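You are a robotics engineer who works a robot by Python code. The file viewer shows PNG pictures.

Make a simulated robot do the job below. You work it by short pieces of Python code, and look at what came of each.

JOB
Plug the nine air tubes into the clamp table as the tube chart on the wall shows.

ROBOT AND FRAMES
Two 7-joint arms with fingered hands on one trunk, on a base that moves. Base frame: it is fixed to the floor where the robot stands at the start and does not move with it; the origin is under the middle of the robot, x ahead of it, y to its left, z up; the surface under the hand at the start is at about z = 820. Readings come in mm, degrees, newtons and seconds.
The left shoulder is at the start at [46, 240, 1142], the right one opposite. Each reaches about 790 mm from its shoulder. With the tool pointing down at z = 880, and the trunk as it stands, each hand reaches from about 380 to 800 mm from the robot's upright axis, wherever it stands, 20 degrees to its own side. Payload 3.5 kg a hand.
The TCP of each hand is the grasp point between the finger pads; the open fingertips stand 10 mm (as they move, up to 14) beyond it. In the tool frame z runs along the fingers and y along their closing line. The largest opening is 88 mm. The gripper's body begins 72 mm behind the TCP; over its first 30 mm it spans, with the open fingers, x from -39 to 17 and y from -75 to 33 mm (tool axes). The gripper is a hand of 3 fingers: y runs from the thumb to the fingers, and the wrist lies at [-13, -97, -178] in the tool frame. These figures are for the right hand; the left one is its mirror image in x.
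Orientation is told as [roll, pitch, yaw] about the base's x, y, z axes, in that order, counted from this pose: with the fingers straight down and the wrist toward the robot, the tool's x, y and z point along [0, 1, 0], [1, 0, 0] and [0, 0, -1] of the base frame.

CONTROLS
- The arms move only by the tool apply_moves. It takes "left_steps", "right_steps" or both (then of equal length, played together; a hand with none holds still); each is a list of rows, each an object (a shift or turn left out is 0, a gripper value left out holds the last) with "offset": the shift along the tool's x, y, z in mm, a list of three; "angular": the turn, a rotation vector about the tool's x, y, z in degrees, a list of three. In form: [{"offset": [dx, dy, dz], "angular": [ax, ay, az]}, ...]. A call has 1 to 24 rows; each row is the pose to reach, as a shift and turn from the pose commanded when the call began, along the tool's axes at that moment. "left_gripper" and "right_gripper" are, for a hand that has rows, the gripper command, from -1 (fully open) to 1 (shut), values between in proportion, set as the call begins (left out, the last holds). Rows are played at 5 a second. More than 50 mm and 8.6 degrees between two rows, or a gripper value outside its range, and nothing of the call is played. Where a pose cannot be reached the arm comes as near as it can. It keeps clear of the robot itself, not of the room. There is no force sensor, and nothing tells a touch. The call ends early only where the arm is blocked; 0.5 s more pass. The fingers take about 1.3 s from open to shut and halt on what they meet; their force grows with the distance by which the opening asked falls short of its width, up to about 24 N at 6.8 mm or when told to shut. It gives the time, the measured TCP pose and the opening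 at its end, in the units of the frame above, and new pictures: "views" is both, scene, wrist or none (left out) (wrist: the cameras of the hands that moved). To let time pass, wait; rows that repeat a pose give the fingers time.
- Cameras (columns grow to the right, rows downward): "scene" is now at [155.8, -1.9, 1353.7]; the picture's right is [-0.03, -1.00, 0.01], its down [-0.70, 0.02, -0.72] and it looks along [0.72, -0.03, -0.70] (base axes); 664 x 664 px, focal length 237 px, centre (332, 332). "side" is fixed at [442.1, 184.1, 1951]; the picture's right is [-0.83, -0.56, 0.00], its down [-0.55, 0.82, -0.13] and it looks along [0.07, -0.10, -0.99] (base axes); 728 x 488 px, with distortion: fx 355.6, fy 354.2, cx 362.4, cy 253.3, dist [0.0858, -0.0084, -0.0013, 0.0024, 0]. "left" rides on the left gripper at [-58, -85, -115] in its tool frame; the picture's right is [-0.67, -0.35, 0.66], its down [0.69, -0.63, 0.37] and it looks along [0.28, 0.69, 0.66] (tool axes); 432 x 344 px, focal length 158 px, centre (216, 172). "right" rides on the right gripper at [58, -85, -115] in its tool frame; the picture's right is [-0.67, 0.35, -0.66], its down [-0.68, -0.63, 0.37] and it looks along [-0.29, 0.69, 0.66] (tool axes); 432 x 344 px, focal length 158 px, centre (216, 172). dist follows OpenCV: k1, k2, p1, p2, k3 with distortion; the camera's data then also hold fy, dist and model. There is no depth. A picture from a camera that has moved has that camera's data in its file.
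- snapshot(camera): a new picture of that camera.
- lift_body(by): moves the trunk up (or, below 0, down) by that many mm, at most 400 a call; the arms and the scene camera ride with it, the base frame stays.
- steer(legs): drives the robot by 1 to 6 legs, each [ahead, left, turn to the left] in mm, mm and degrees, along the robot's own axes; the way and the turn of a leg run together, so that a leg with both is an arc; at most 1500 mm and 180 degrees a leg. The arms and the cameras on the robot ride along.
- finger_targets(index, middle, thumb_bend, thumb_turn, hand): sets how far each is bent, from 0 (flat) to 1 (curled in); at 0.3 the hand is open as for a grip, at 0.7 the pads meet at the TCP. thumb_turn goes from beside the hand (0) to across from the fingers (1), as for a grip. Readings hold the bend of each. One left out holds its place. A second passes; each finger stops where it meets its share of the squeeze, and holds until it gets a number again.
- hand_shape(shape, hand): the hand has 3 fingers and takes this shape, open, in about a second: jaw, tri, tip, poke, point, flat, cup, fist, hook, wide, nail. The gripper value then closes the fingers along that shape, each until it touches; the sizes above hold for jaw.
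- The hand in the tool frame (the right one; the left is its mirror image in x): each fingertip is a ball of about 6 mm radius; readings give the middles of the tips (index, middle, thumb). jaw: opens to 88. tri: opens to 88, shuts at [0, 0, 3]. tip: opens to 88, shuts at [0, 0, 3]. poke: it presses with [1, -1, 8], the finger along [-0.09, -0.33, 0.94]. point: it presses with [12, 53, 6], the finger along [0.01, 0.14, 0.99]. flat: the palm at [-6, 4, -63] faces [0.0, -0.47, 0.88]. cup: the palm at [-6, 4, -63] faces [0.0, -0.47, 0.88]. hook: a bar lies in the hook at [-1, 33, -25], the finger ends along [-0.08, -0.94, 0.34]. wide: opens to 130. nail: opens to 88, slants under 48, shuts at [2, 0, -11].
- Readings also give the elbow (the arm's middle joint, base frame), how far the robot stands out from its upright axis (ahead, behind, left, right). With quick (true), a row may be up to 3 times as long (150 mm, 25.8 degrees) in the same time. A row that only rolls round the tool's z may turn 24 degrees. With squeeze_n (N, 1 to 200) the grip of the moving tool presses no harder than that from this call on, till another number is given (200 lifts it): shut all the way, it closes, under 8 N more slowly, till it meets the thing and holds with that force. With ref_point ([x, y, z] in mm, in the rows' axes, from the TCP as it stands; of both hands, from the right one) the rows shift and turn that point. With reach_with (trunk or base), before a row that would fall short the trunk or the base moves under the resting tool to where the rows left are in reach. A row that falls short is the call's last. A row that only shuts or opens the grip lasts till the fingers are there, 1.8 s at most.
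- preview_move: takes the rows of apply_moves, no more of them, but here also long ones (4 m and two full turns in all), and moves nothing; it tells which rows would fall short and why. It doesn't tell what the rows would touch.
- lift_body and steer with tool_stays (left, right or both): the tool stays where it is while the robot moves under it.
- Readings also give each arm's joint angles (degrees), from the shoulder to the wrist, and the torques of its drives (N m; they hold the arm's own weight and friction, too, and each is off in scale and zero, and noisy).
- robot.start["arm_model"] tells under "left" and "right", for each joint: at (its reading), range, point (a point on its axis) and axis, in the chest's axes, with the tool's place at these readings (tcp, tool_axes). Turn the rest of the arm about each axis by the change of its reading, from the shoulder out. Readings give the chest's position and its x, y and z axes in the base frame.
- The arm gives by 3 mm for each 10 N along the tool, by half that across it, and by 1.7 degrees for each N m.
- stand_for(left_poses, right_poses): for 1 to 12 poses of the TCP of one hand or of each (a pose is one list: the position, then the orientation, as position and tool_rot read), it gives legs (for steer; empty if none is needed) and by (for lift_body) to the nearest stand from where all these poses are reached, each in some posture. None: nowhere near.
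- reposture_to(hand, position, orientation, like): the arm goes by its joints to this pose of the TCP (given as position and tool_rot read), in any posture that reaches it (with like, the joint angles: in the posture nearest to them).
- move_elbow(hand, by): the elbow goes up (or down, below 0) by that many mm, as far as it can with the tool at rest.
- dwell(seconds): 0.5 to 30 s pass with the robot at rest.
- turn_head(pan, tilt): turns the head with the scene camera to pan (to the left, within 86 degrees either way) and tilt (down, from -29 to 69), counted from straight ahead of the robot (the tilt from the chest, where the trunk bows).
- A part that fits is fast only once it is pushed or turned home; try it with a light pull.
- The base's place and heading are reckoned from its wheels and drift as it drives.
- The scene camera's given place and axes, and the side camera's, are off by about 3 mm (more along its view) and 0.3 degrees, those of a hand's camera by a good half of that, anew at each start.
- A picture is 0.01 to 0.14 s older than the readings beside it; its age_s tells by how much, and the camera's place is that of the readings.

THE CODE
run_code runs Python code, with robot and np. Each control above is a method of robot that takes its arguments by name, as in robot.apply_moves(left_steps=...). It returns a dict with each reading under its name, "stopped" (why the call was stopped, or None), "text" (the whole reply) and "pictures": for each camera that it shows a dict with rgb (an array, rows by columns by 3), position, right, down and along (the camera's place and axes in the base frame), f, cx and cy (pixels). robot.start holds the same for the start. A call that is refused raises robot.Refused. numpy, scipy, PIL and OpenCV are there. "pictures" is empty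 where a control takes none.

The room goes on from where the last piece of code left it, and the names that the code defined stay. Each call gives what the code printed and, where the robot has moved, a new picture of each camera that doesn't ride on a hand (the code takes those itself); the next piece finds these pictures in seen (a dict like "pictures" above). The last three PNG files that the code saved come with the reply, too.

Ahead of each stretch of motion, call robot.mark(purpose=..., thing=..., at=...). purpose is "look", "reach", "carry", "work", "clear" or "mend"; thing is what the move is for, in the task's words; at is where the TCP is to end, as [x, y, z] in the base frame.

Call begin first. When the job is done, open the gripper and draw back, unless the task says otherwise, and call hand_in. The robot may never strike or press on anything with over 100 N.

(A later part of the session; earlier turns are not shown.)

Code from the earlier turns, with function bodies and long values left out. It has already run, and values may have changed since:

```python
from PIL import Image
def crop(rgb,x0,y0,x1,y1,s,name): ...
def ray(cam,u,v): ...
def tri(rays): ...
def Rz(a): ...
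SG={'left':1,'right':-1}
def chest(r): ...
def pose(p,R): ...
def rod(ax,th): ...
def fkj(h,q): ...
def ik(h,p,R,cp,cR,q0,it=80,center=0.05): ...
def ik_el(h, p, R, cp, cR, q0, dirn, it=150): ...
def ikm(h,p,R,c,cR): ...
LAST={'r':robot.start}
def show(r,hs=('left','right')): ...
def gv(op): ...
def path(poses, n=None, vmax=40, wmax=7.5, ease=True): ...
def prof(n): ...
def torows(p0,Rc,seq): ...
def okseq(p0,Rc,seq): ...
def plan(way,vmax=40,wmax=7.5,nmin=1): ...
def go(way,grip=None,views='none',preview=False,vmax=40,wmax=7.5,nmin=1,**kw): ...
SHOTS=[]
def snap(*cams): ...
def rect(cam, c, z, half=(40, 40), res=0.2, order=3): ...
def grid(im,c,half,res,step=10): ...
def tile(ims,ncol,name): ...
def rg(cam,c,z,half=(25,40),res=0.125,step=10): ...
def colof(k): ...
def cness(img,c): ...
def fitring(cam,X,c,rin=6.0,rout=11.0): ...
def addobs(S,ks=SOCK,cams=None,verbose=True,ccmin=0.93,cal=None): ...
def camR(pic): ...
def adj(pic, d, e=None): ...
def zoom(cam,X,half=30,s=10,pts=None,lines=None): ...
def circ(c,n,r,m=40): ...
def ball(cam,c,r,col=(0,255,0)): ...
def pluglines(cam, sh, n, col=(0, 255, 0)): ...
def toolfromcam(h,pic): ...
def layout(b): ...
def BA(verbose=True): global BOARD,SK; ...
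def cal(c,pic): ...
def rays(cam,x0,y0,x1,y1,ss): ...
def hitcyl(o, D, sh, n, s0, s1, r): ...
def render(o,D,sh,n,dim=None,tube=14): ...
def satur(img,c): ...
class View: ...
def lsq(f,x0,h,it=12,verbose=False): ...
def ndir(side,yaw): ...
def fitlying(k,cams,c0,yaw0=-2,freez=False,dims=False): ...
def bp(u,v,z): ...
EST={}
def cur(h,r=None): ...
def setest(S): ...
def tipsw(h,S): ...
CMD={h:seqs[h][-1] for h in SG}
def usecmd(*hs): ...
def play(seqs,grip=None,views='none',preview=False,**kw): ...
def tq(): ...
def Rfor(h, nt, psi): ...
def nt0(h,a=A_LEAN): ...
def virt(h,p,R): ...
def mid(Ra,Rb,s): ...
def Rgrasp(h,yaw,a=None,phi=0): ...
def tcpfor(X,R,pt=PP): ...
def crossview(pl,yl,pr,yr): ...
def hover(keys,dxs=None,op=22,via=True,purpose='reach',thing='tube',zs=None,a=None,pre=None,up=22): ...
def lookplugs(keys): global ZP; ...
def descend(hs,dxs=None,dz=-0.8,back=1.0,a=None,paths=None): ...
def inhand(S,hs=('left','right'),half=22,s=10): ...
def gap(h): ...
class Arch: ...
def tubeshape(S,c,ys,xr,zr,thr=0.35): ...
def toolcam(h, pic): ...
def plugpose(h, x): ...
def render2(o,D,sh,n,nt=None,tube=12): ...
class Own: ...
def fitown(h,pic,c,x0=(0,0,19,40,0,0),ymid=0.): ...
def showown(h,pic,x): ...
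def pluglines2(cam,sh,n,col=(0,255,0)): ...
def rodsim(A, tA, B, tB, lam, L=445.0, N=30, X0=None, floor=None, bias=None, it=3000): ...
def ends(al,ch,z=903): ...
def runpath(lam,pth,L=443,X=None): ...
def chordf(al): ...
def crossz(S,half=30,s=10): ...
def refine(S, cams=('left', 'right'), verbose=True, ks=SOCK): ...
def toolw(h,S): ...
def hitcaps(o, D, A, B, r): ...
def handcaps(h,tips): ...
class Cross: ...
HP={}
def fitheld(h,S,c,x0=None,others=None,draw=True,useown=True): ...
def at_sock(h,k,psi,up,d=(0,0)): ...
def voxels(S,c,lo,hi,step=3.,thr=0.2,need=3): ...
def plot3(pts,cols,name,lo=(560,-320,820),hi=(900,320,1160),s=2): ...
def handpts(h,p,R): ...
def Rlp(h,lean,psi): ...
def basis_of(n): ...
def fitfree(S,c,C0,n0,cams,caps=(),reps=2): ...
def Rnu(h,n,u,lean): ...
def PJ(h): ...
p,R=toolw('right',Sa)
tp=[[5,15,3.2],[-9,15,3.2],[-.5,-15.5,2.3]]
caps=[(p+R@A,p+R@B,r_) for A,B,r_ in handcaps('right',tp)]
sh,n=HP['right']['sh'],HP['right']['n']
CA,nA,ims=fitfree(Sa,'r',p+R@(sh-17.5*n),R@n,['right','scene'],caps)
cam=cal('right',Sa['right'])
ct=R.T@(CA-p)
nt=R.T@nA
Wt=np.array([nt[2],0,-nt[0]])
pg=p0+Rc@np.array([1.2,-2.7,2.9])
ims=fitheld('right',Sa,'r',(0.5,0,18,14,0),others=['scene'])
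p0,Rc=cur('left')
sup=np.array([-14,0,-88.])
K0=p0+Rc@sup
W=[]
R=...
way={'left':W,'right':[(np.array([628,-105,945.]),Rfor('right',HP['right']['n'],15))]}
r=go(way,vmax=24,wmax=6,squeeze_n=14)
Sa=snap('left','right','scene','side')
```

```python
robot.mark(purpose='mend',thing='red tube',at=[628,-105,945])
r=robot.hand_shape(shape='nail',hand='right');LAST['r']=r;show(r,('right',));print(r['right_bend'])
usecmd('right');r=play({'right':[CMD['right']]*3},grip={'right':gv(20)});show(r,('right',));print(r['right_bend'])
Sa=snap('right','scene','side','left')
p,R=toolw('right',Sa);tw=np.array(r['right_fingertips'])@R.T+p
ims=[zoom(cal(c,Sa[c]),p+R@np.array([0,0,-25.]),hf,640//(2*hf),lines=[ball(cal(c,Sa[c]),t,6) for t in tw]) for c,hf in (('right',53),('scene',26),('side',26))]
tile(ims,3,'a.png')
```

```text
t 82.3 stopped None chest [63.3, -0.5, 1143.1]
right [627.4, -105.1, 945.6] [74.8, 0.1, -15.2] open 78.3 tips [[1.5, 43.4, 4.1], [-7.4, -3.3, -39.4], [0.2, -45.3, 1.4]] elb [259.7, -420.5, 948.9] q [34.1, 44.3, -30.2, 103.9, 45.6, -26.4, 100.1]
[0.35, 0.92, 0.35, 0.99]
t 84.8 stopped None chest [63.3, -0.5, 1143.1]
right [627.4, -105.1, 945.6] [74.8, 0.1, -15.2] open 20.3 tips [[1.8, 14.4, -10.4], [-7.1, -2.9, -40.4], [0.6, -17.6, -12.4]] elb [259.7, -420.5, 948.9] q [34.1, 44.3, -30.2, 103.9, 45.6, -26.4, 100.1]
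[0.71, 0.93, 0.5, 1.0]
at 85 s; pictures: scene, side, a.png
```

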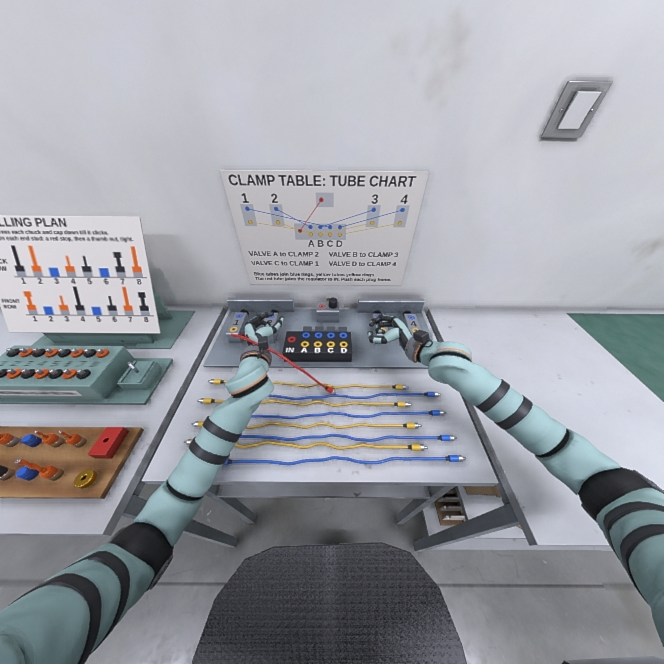

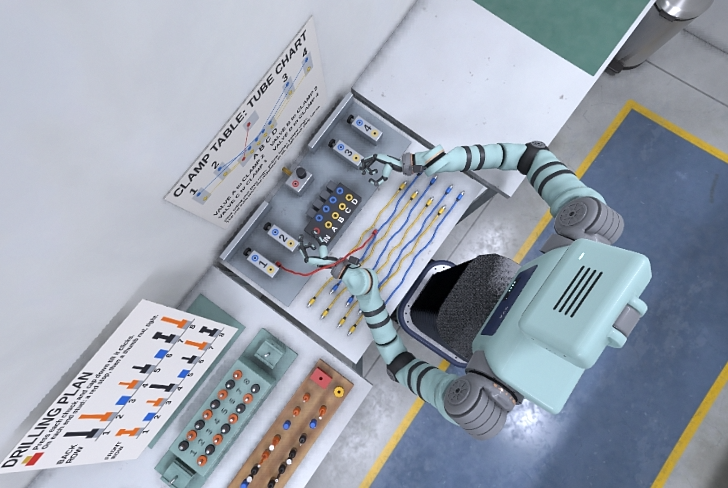

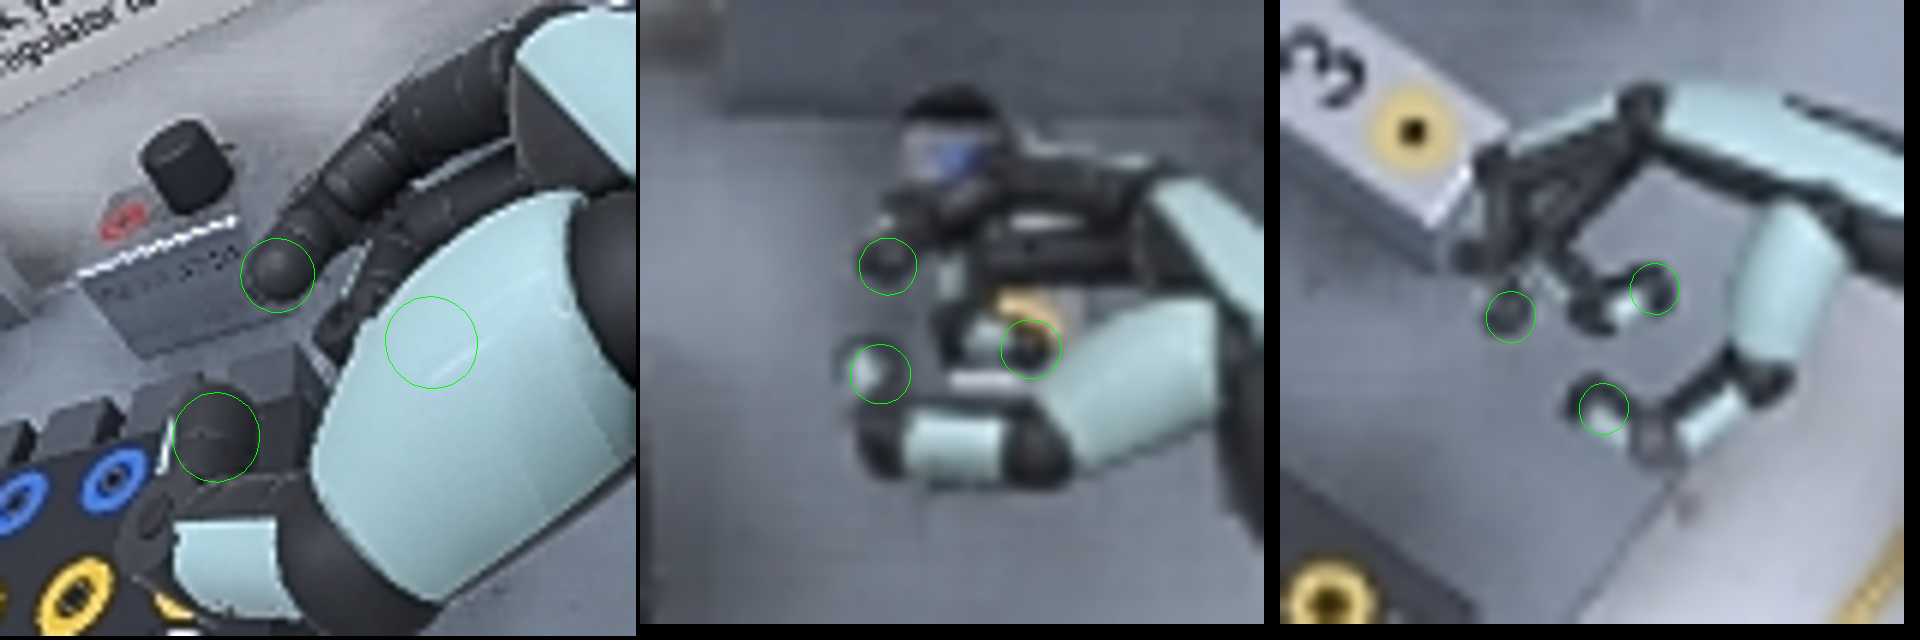

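```python
Sa=snap('right','scene','side','left');refine(Sa)
X,e=tri([ray(cal('side',Sa['side']),235+838/6,130+612/6),ray(cal('scene',Sa['scene']),180+748/5,220+850/5)]);print(X,e)
X2,e=tri([ray(cal('side',Sa['side']),235+770/6,130+690/6),ray(cal('scene',Sa['scene']),180+640/5,220+775/5)]);print(X2,e,(X-X2)/np.linalg.norm(X-X2))
CA,nA,ims=fitfree(Sa,'r',X,X-X2,['scene','side'],reps=3);tile(ims,2,'a.png')
g,cn=voxels({k:Sa[k] for k in('scene','side')},'r',(500,-60,820),(740,300,1020),2.5,need=2)
plot3([g]+[handpts(h,*toolw(h,Sa)) for h in SG],['red','green','blue'],'b.png',lo=(440,-320,820),hi=(850,320,1060))
print('nose tip z',(CA+27*nA))
```

```text
left rings ['R', 'IN', 'Ab', 'Bb', 'Ay'] e [ 0.86 -2.11  0.19 -0.02  0.01  0.08] rms 0.06
right rings ['1y', '2b', '2y', '4y', 'R', 'IN', 'Ab', 'Bb', 'Cb', 'Ay', 'By', 'Cy'] e [ 0.74  0.12  0.51  0.02 -0.02 -0.05] rms 0.02
[524.7 -10.1 838.9] [np.float64(0.6217603946185897), np.float64(0.6217603946186375)]
[528.6  46.  894.6] [np.float64(5.618710175587658), np.float64(5.618710175587644)] [-0.  -0.7 -0.7]
centre [524.49  -7.78 844.77] dir [ 0.06 -0.62 -0.78] sd [0.27 0.23 0.58 1.06 0.89] rms 0.181 ['scene', 'side']
nose tip z [526.1 -24.5 823.6]
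at 85 s; pictures: a.png, b.png
```

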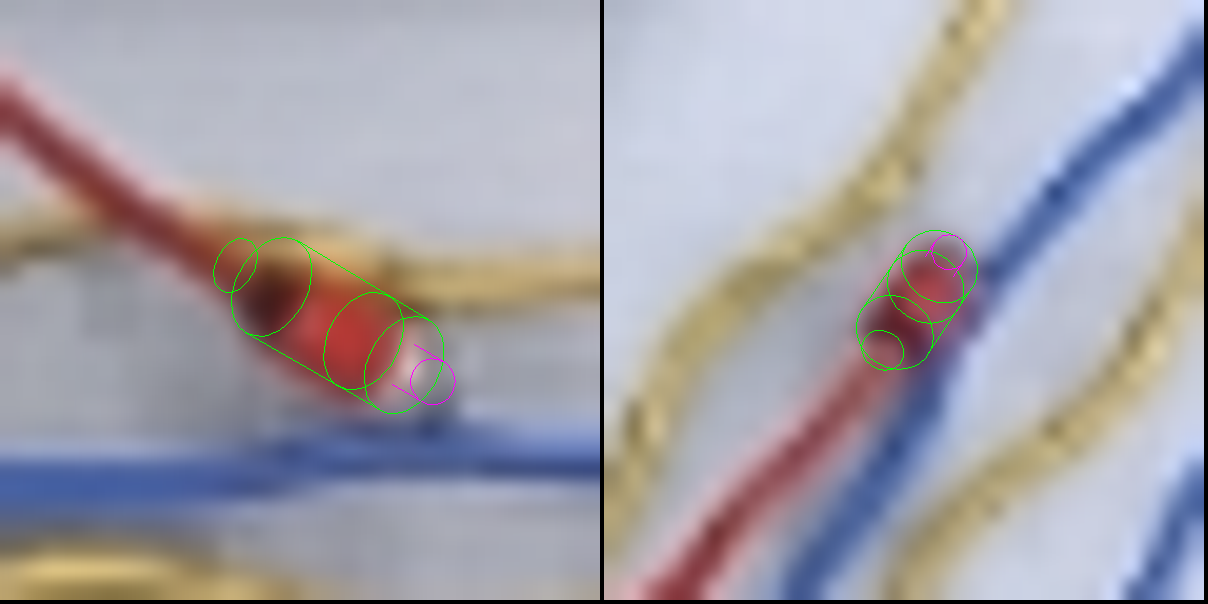

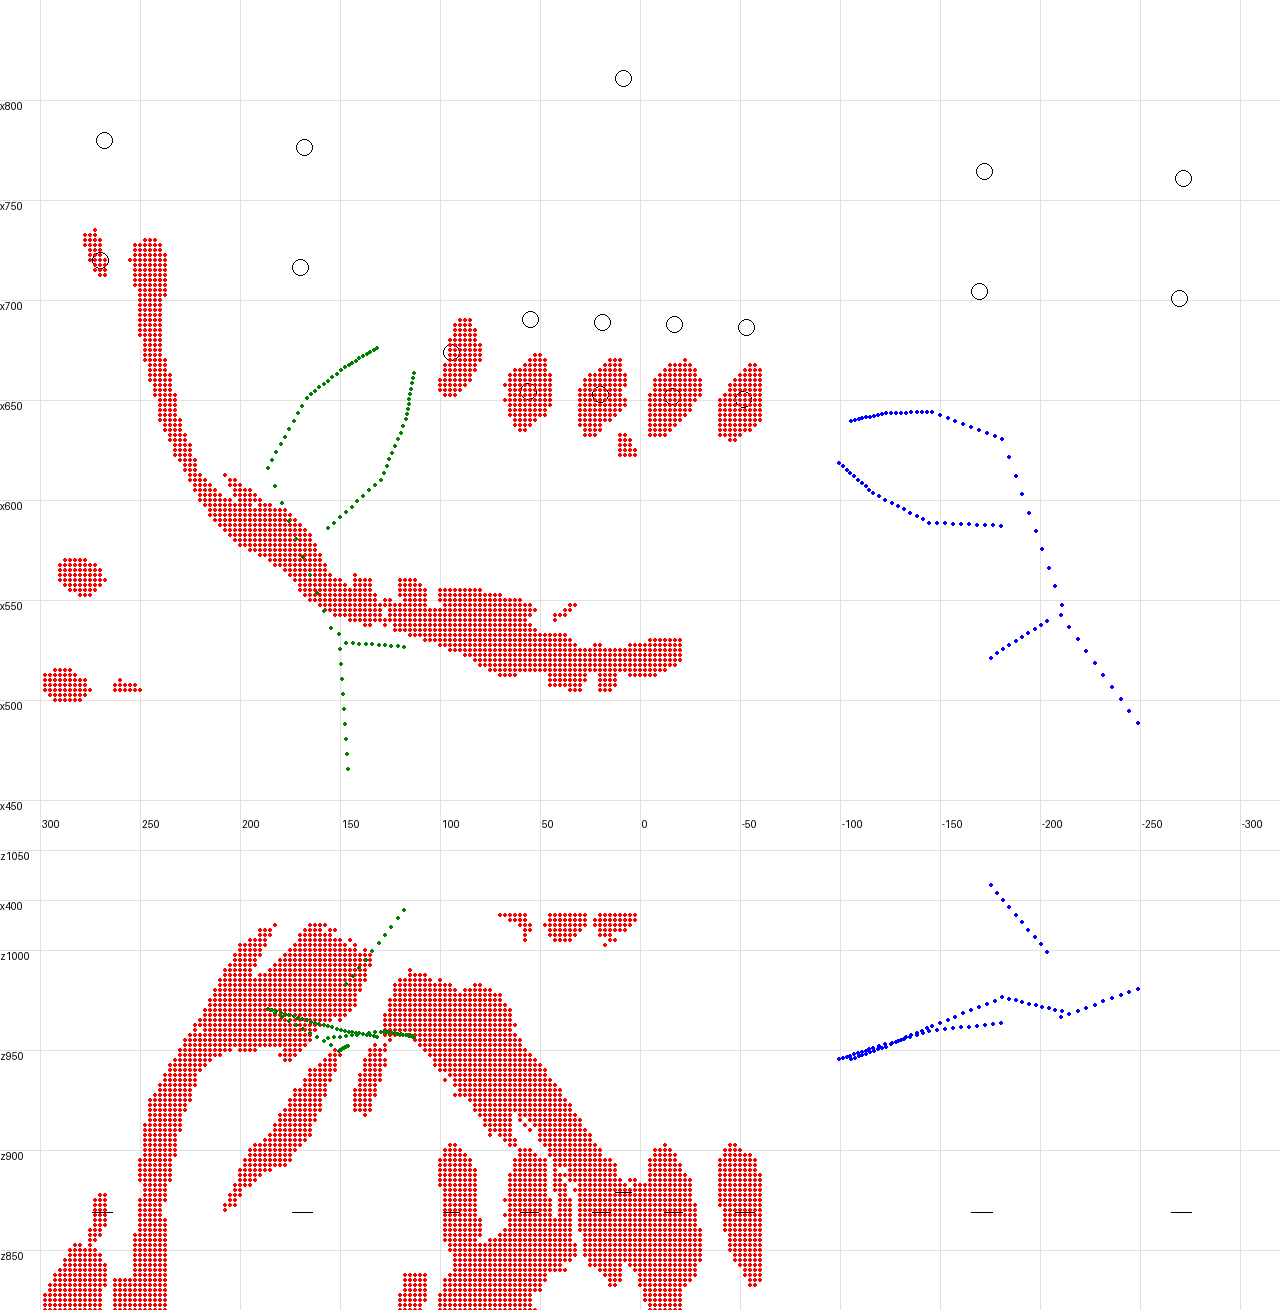

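```python
def cness(img,c):
    r,g,b=[img[...,i].astype(float) for i in range(3)]
    if c=='r': return np.maximum((r-g)-1.0*np.maximum(g-b-8,0),-10)
    if c=='y': return np.maximum(np.minimum(r,g*1.15)-b,-10)
    return np.maximum(b-(0.35*r+0.65*g),-10)
def PN(h): return np.array([-SG[h]*1.5,-1.,-11.2])
setest({'right':Sa['right']})
Rg,u=Rnu('right',nA,[0,1,-1],30)
pg=CA-22*u-Rg@PN('right');p0,Rc=cur('right')
way={'right':[(pg+[15,-25,45],mid(Rc,Rg,.75)),(pg,Rg)]};print(go(way,preview=True)['text'])
robot.mark(purpose='mend',thing='red tube',at=[float(x) for x in pg])
r=go(way,vmax=30);show(r)
Sa=snap('right','scene','side');refine(Sa,('right',))
p,R=toolw('right',Sa);tp=r['right_fingertips']
def nailcaps(h,tips):
    ti,tt=np.array(tips[0]),np.array(tips[2]);s=-SG[h]
    return [(tt,tt+[0,-18,-4],7.),(tt+[0,-18,-4],tt+[0,-20,-38],9.),(ti,ti+[s,15,-4],5.5),(ti+[s,15,-4],ti+[s*4,22,-25],7.)]
caps=[(p+R@A,p+R@B,r_) for A,B,r_ in nailcaps('right',tp)]
CA,nA,ims=fitfree(Sa,'r',CA,nA,['right','scene'],caps);tile(ims,2,'a.png')
def relplug(h,C,n,p,R,pt):
    ct=R.T@(C-p)-pt;nt=R.T@n;Wt=np.array([-SG[h]*nt[2],0,SG[h]*nt[0]]);Wt/=np.linalg.norm(Wt);print('w %.1f y %.1f s %.1f lean %.1f yaw %.1f'%(ct@Wt,ct[1],17.5+ct@nt,np.degrees(np.arctan2(nt[2],abs(nt[0]))),np.degrees(np.arcsin(nt[1]))))
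relplug('right',CA,nA,p,R,PN('right'))
Image.fromarray(Sa['right']['rgb']).resize((1296,1032)).save('b.png')
```

```text
every row is in reach
right fingertips at the last pose, as now bent (base frame): [[540.0, -24.0, 857.0], [522.0, -44.0, 880.0], [508.0, -27.0, 857.0]]
t 87.8 stopped None chest [62.0, 0.2, 1144.5]
left [666.9, 124.5, 957.0] [-87.2, -0.3, 55.3] open 21.7 tips [[-0.2, 17.1, 3.2], [7.6, -3.9, -39.9], [0.0, -17.0, 3.1]] elb [225.6, 284.4, 864.9] q [26.4, 13.0, -20.1, 103.0, -24.9, -49.1, 151.8]
right [525.4, -21.5, 847.4] [21.5, -2.6, 2.7] open 20.7 tips [[2.2, 16.1, -11.5], [-7.1, -2.9, -40.4], [0.6, -17.6, -12.4]] elb [320.0, -370.5, 964.7] q [49.3, 37.8, -54.4, 115.2, 46.9, -83.2, 105.1]
right rings ['1b', '3b', 'R', 'IN', 'Ab', 'Bb', 'Cb', 'Db', 'Ay', 'By', 'Cy'] e [-0.47 -0.58  0.25  0.09  0.   -0.04] rms 0.03
centre [527.95  -8.06 836.56] dir [ 0.   -0.65 -0.76] sd [0.2  0.05 0.29 0.3  0.3 ] rms 0.126 ['right', 'scene']
w 27.0 y 3.1 s 22.6 lean 27.6 yaw -3.6
at 88 s; pictures: scene, side, a.png, b.png
```

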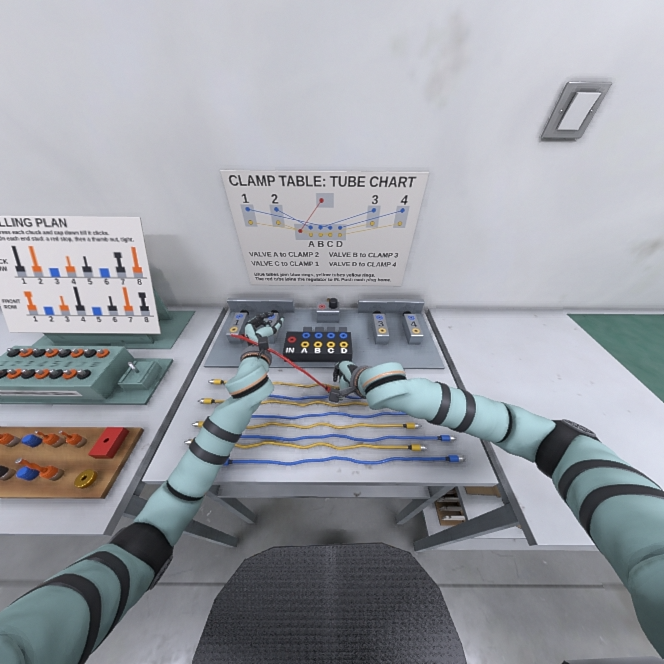

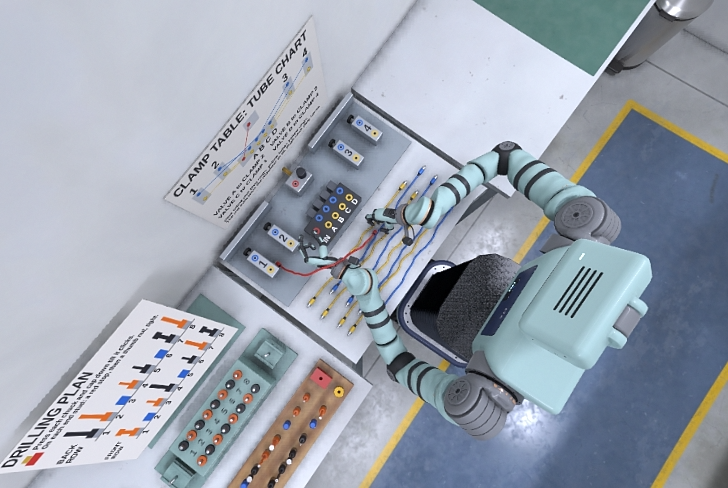

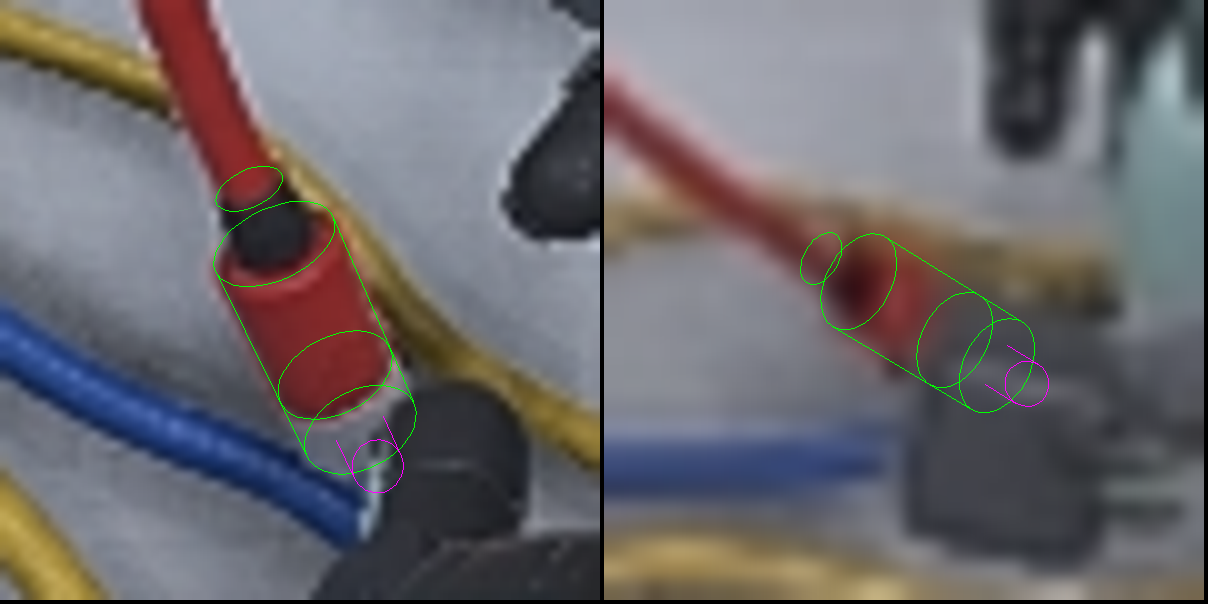

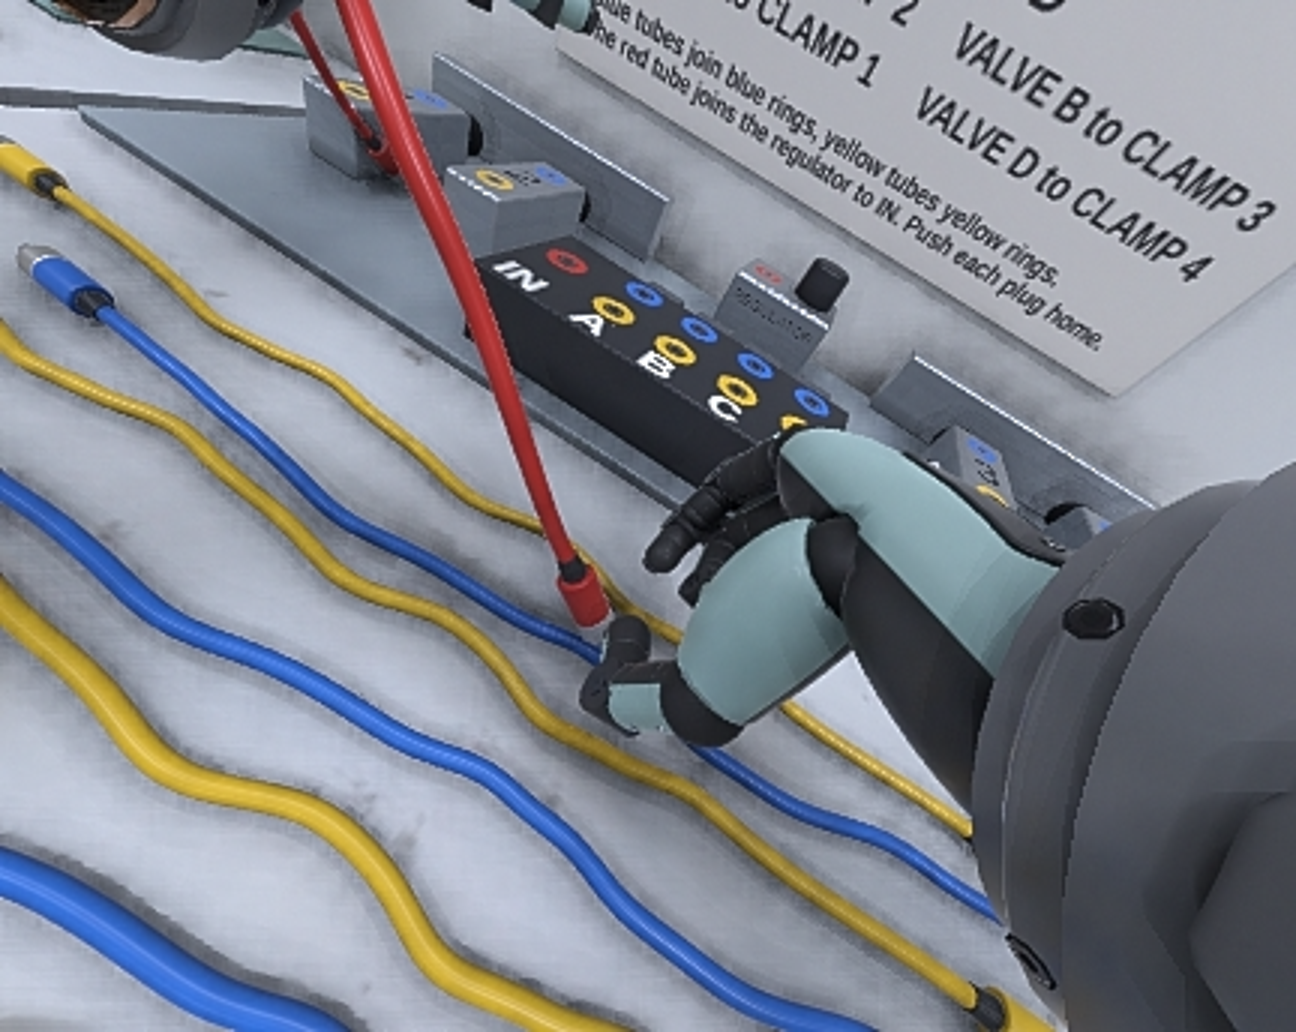

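```python
sc_=[s['pic'] for s in SHOTS if s['cam']=='scene'][-2];sd_=[s['pic'] for s in SHOTS if s['cam']=='side'][-2]
Sm={'right':Sa['right'],'scene':sc_,'side':sd_};refine(Sm,('scene',))
class Cross2(Cross): pass
_Cross=Cross
def Cross(cam,c,sh,n,caps): return _Cross(cam,c,sh,n,caps if cam['f']<200 else ())
CA,nA,ims=fitfree(Sm,'r',CA+[-1,0,3],nA,['right','scene','side'],caps,reps=3);tile(ims,3,'a.png')
Cross=_Cross
relplug('right',CA,nA,p,R,PN('right'));print('shoulder edge z',CA[2]+17.9*nA[2]-6.3*np.hypot(*nA[:2]),'nose z',CA[2]+24.3*nA[2]-2.8)
```

```text
numpy/lib/_function_base_impl.py:3065: RuntimeWarning: invalid value encountered in divide
  c /= stddev[:, None]
numpy/lib/_function_base_impl.py:3066: RuntimeWarning: invalid value encountered in divide
  c /= stddev[None, :]
scene rings ['1b', '1y', '4b', 'R', 'IN', 'Ab', 'Bb', 'Cb', 'Db', 'Ay', 'By', 'Cy', 'Dy'] e [ 0.35 -0.06 -0.1   0.02  0.01  0.  ] rms 0.05
centre [524.95  -8.09 841.05] dir [ 0.03 -0.63 -0.78] sd [0.11 0.04 0.17 0.23 0.24] rms 0.115 ['right', 'scene', 'side']
w 24.0 y 0.3 s 20.1 lean 29.5 yaw -1.8
shoulder edge z 823.1753289804986 nose z 819.3609539687483
at 88 s; pictures: a.png
```

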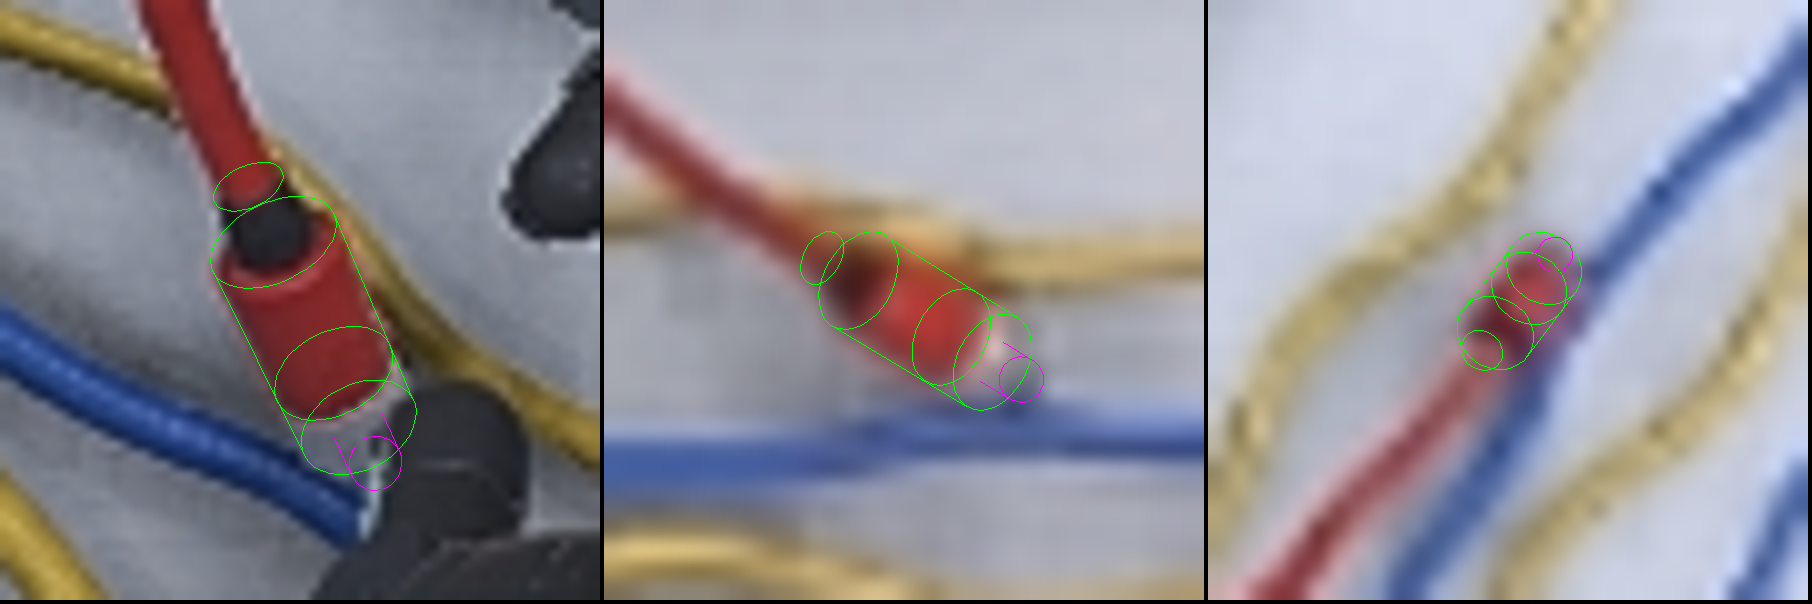

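```python
import warnings;warnings.filterwarnings('ignore')
setest({'right':Sa['right']})
CA=CA+[0.6,0,-0.9]
Rg,u=Rnu('right',nA,[0,1,-1],30)
pg=CA-0.5*u-1.5*nA-Rg@PN('right')
r=play({'right':[(pg-10*u,Rg),(pg-2.5*u,Rg),(pg,Rg)]});tq();usecmd('right')
r=play({'right':[(pg,Rg)]*4},grip={'right':1},squeeze_n=5);show(r,('right',));tq()
Sa=snap('right')
def inhand2(h,S,pt,half=30,s=10):
    cam=toolcam(h,S[h]);return zoom(cam,pt,half,s,lines=[ball(cam,t,6) for t in np.array(LAST['r'][h+'_fingertips'])[[0,2]]]+pluglines2(cam,pt+19*nt0(h,30),nt0(h,30),(0,255,255)))
cam=toolcam('right',Sa['right'])
tile([zoom(cam,PN('right'),30,12),inhand2('right',Sa,PN('right'),30,12)],2,'a.png')
```

```text
torques {'left': [7.39, 0.49, 1.31, 5.58, -0.43, 0.26, -0.22], 'right': [10.38, 2.72, 4.91, 3.69, -0.38, 0.24, 0.0]}
t 90.5 stopped None chest [62.0, 0.3, 1144.5]
right [525.7, -4.9, 829.7] [21.1, -1.6, 1.8] open 7.1 tips [[2.9, 7.9, -9.5], [-6.9, -3.2, -46.0], [2.6, -11.3, -11.7]] elb [320.7, -351.8, 958.9] q [49.4, 33.7, -55.9, 111.4, 45.0, -84.0, 106.3]
torques {'left': [7.56, 0.35, 1.4, 5.56, -0.41, 0.2, -0.24], 'right': [10.72, 2.12, 4.8, 3.44, -0.32, 0.19, 0.03]}
at 91 s; pictures: scene, side, a.png
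```

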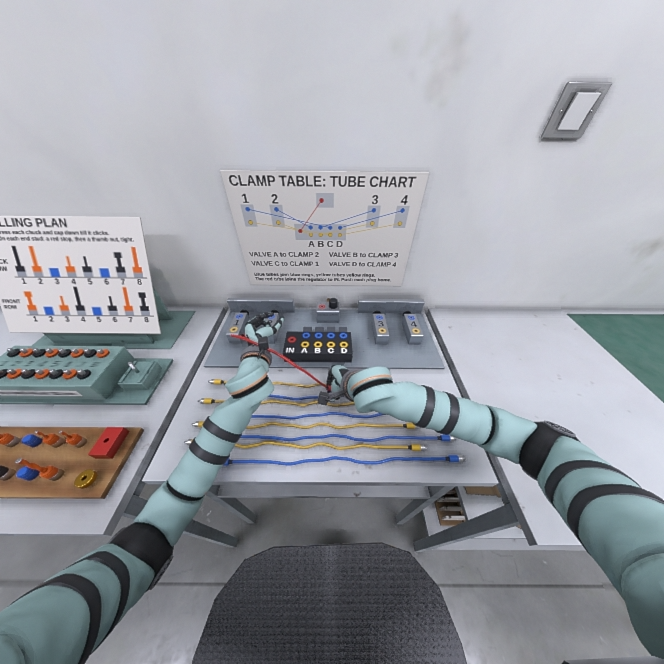

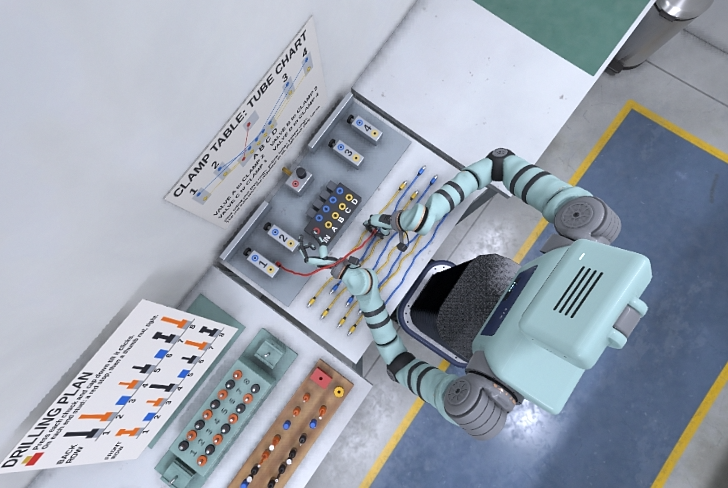

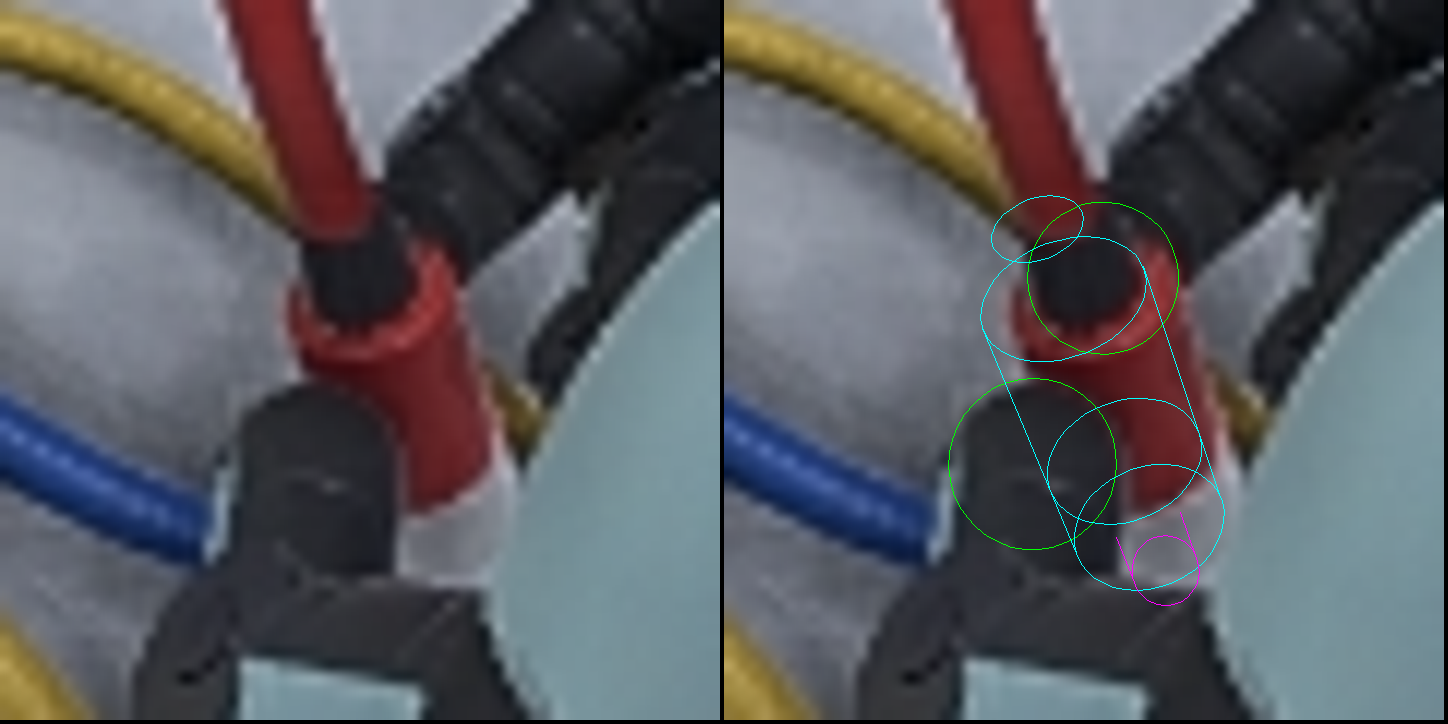

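```python
usecmd('right');pg=CMD['right'][0]
r=play({'right':[(pg,Rg)]*2},grip={'right':gv(17)});usecmd('right')
pg=pg-4.2*u
r=play({'right':[(pg,Rg)]});usecmd('right')
r=play({'right':[(pg,Rg)]*4},grip={'right':1},squeeze_n=6);show(r,('right',));print(gap('right'))
Sa=snap('right');im1=inhand2('right',Sa,PN('right'),30,12)
usecmd('right');r=play({'right':[(pg+[0,0,3],Rg),(pg+[0,2,10],Rg),(pg+[0,4,18],Rg)]},squeeze_n=200);show(r,('right',));print(gap('right'))
Sb=snap('right')
tile([im1,inhand2('right',Sb,PN('right'),30,12)],2,'a.png')
```

```text
t 93.7 stopped None chest [62.0, 0.3, 1144.5]
right [527.4, -8.0, 831.3] [21.1, -1.6, 1.8] open 7.8 tips [[3.0, 8.4, -9.3], [-7.1, -3.3, -46.4], [2.0, -12.9, -11.7]] elb [324.0, -355.1, 959.1] q [49.3, 34.2, -55.6, 111.9, 45.4, -84.1, 106.2]
21.5
t 94.8 stopped None chest [62.1, 0.3, 1144.1]
right [526.4, -4.1, 849.9] [21.1, -1.6, 1.8] open 6.1 tips [[3.0, 8.4, -9.3], [-7.0, -1.5, -48.9], [1.6, -11.5, -11.9]] elb [334.4, -355.7, 968.7] q [51.7, 34.6, -55.4, 113.5, 48.6, -87.3, 108.4]
20.1
at 95 s; pictures: scene, side, a.png
```

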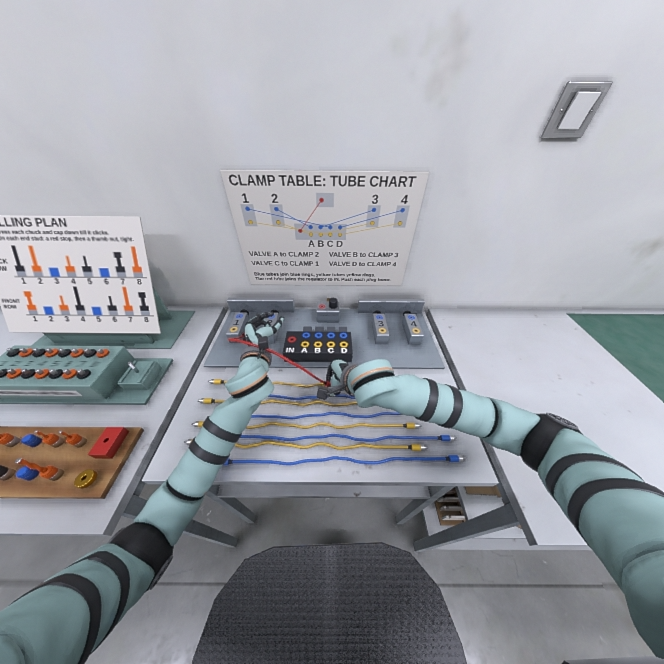

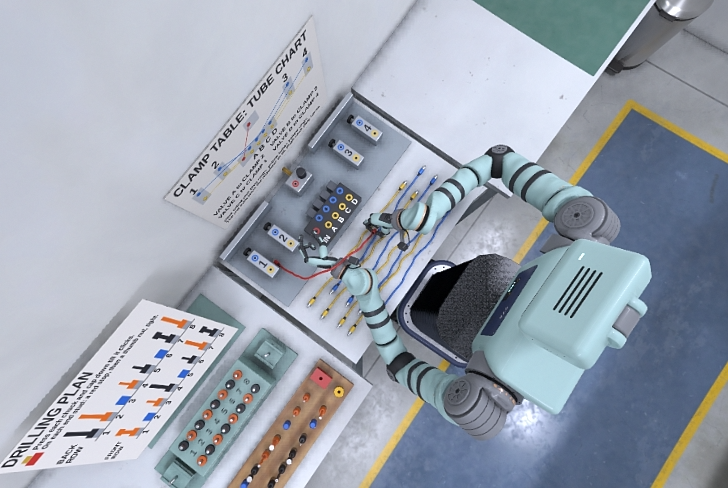

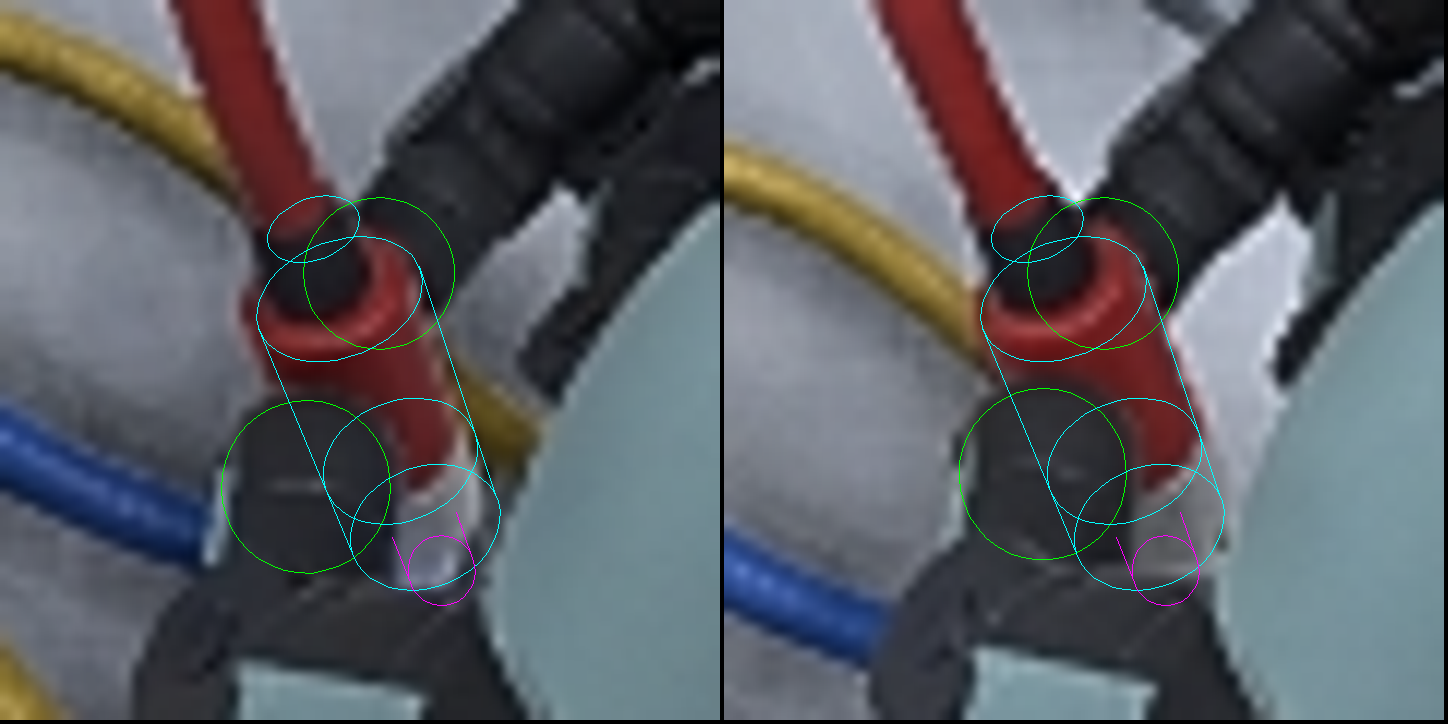

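```python
import inspect, time
S=snap('scene','side','left','right')
print(type(S), S.keys())
from PIL import Image
def sv(name,arr,k=1):
    im=Image.fromarray(np.asarray(arr).astype('uint8'))
    if k!=1: im=im.resize((int(im.width*k),int(im.height*k)),Image.LANCZOS)
    im.save(name)
sv('a.png',S['scene']['rgb'],1.6)
sv('b.png',S['side']['rgb'],1.6)
sv('c.png',np.hstack([S['left']['rgb'],S['right']['rgb']]),1.8)
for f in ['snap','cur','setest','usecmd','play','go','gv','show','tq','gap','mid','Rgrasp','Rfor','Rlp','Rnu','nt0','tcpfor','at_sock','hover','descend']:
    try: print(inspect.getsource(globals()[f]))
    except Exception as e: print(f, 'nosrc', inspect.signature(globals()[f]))
```

```text
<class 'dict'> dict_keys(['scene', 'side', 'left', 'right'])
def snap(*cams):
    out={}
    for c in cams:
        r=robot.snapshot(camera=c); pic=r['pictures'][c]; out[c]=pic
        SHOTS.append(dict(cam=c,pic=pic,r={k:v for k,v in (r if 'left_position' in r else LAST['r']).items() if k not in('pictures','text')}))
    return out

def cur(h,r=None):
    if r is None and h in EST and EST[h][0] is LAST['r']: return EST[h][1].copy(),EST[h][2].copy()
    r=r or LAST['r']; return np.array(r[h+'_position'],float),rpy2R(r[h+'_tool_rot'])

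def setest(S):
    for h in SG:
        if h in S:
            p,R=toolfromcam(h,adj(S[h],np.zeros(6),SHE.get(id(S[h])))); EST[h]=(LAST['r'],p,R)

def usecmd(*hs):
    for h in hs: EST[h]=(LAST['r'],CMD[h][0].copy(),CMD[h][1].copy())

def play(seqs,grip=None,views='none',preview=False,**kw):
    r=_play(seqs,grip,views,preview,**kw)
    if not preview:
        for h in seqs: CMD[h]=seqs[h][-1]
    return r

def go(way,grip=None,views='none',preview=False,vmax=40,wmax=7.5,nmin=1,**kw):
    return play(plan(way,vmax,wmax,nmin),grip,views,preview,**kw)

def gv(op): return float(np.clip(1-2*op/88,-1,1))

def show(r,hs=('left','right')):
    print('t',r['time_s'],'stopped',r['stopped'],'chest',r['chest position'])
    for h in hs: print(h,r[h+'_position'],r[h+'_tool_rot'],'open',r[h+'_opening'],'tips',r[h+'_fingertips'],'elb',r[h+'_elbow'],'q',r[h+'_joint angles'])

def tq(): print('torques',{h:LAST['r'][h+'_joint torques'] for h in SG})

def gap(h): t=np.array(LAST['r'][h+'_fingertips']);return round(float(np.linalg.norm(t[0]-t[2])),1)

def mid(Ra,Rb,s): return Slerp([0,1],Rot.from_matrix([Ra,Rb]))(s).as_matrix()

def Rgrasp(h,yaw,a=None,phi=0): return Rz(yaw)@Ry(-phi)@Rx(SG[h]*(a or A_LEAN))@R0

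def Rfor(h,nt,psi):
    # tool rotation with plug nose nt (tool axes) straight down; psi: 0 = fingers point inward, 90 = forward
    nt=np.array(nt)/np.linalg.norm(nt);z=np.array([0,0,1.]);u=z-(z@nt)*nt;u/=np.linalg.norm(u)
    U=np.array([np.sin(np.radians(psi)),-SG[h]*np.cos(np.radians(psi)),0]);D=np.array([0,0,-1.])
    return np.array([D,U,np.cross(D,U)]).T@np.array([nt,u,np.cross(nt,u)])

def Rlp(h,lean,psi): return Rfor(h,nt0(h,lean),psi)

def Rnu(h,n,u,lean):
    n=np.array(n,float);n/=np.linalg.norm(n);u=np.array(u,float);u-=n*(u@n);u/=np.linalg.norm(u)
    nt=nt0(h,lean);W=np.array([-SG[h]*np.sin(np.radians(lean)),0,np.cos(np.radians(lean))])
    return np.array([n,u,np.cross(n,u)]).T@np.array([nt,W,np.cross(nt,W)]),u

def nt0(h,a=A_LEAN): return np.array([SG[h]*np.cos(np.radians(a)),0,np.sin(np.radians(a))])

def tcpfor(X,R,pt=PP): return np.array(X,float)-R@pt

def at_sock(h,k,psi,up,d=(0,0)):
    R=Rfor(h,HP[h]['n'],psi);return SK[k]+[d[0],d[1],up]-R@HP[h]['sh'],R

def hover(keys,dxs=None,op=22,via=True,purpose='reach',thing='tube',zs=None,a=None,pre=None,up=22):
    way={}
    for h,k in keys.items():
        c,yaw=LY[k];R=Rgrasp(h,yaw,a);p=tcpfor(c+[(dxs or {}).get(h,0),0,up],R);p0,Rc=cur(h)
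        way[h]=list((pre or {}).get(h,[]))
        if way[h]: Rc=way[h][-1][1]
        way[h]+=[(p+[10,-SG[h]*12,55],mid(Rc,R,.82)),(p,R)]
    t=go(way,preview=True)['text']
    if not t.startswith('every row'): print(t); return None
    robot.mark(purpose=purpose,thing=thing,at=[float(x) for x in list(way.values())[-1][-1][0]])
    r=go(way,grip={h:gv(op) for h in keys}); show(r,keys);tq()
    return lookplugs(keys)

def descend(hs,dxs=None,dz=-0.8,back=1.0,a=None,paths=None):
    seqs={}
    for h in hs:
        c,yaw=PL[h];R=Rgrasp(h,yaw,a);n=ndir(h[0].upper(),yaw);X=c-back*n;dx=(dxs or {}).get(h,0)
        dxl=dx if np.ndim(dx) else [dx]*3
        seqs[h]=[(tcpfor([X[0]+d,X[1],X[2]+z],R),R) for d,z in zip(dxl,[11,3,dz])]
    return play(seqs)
at 95 s; pictures: a.png, b.png, c.png
```

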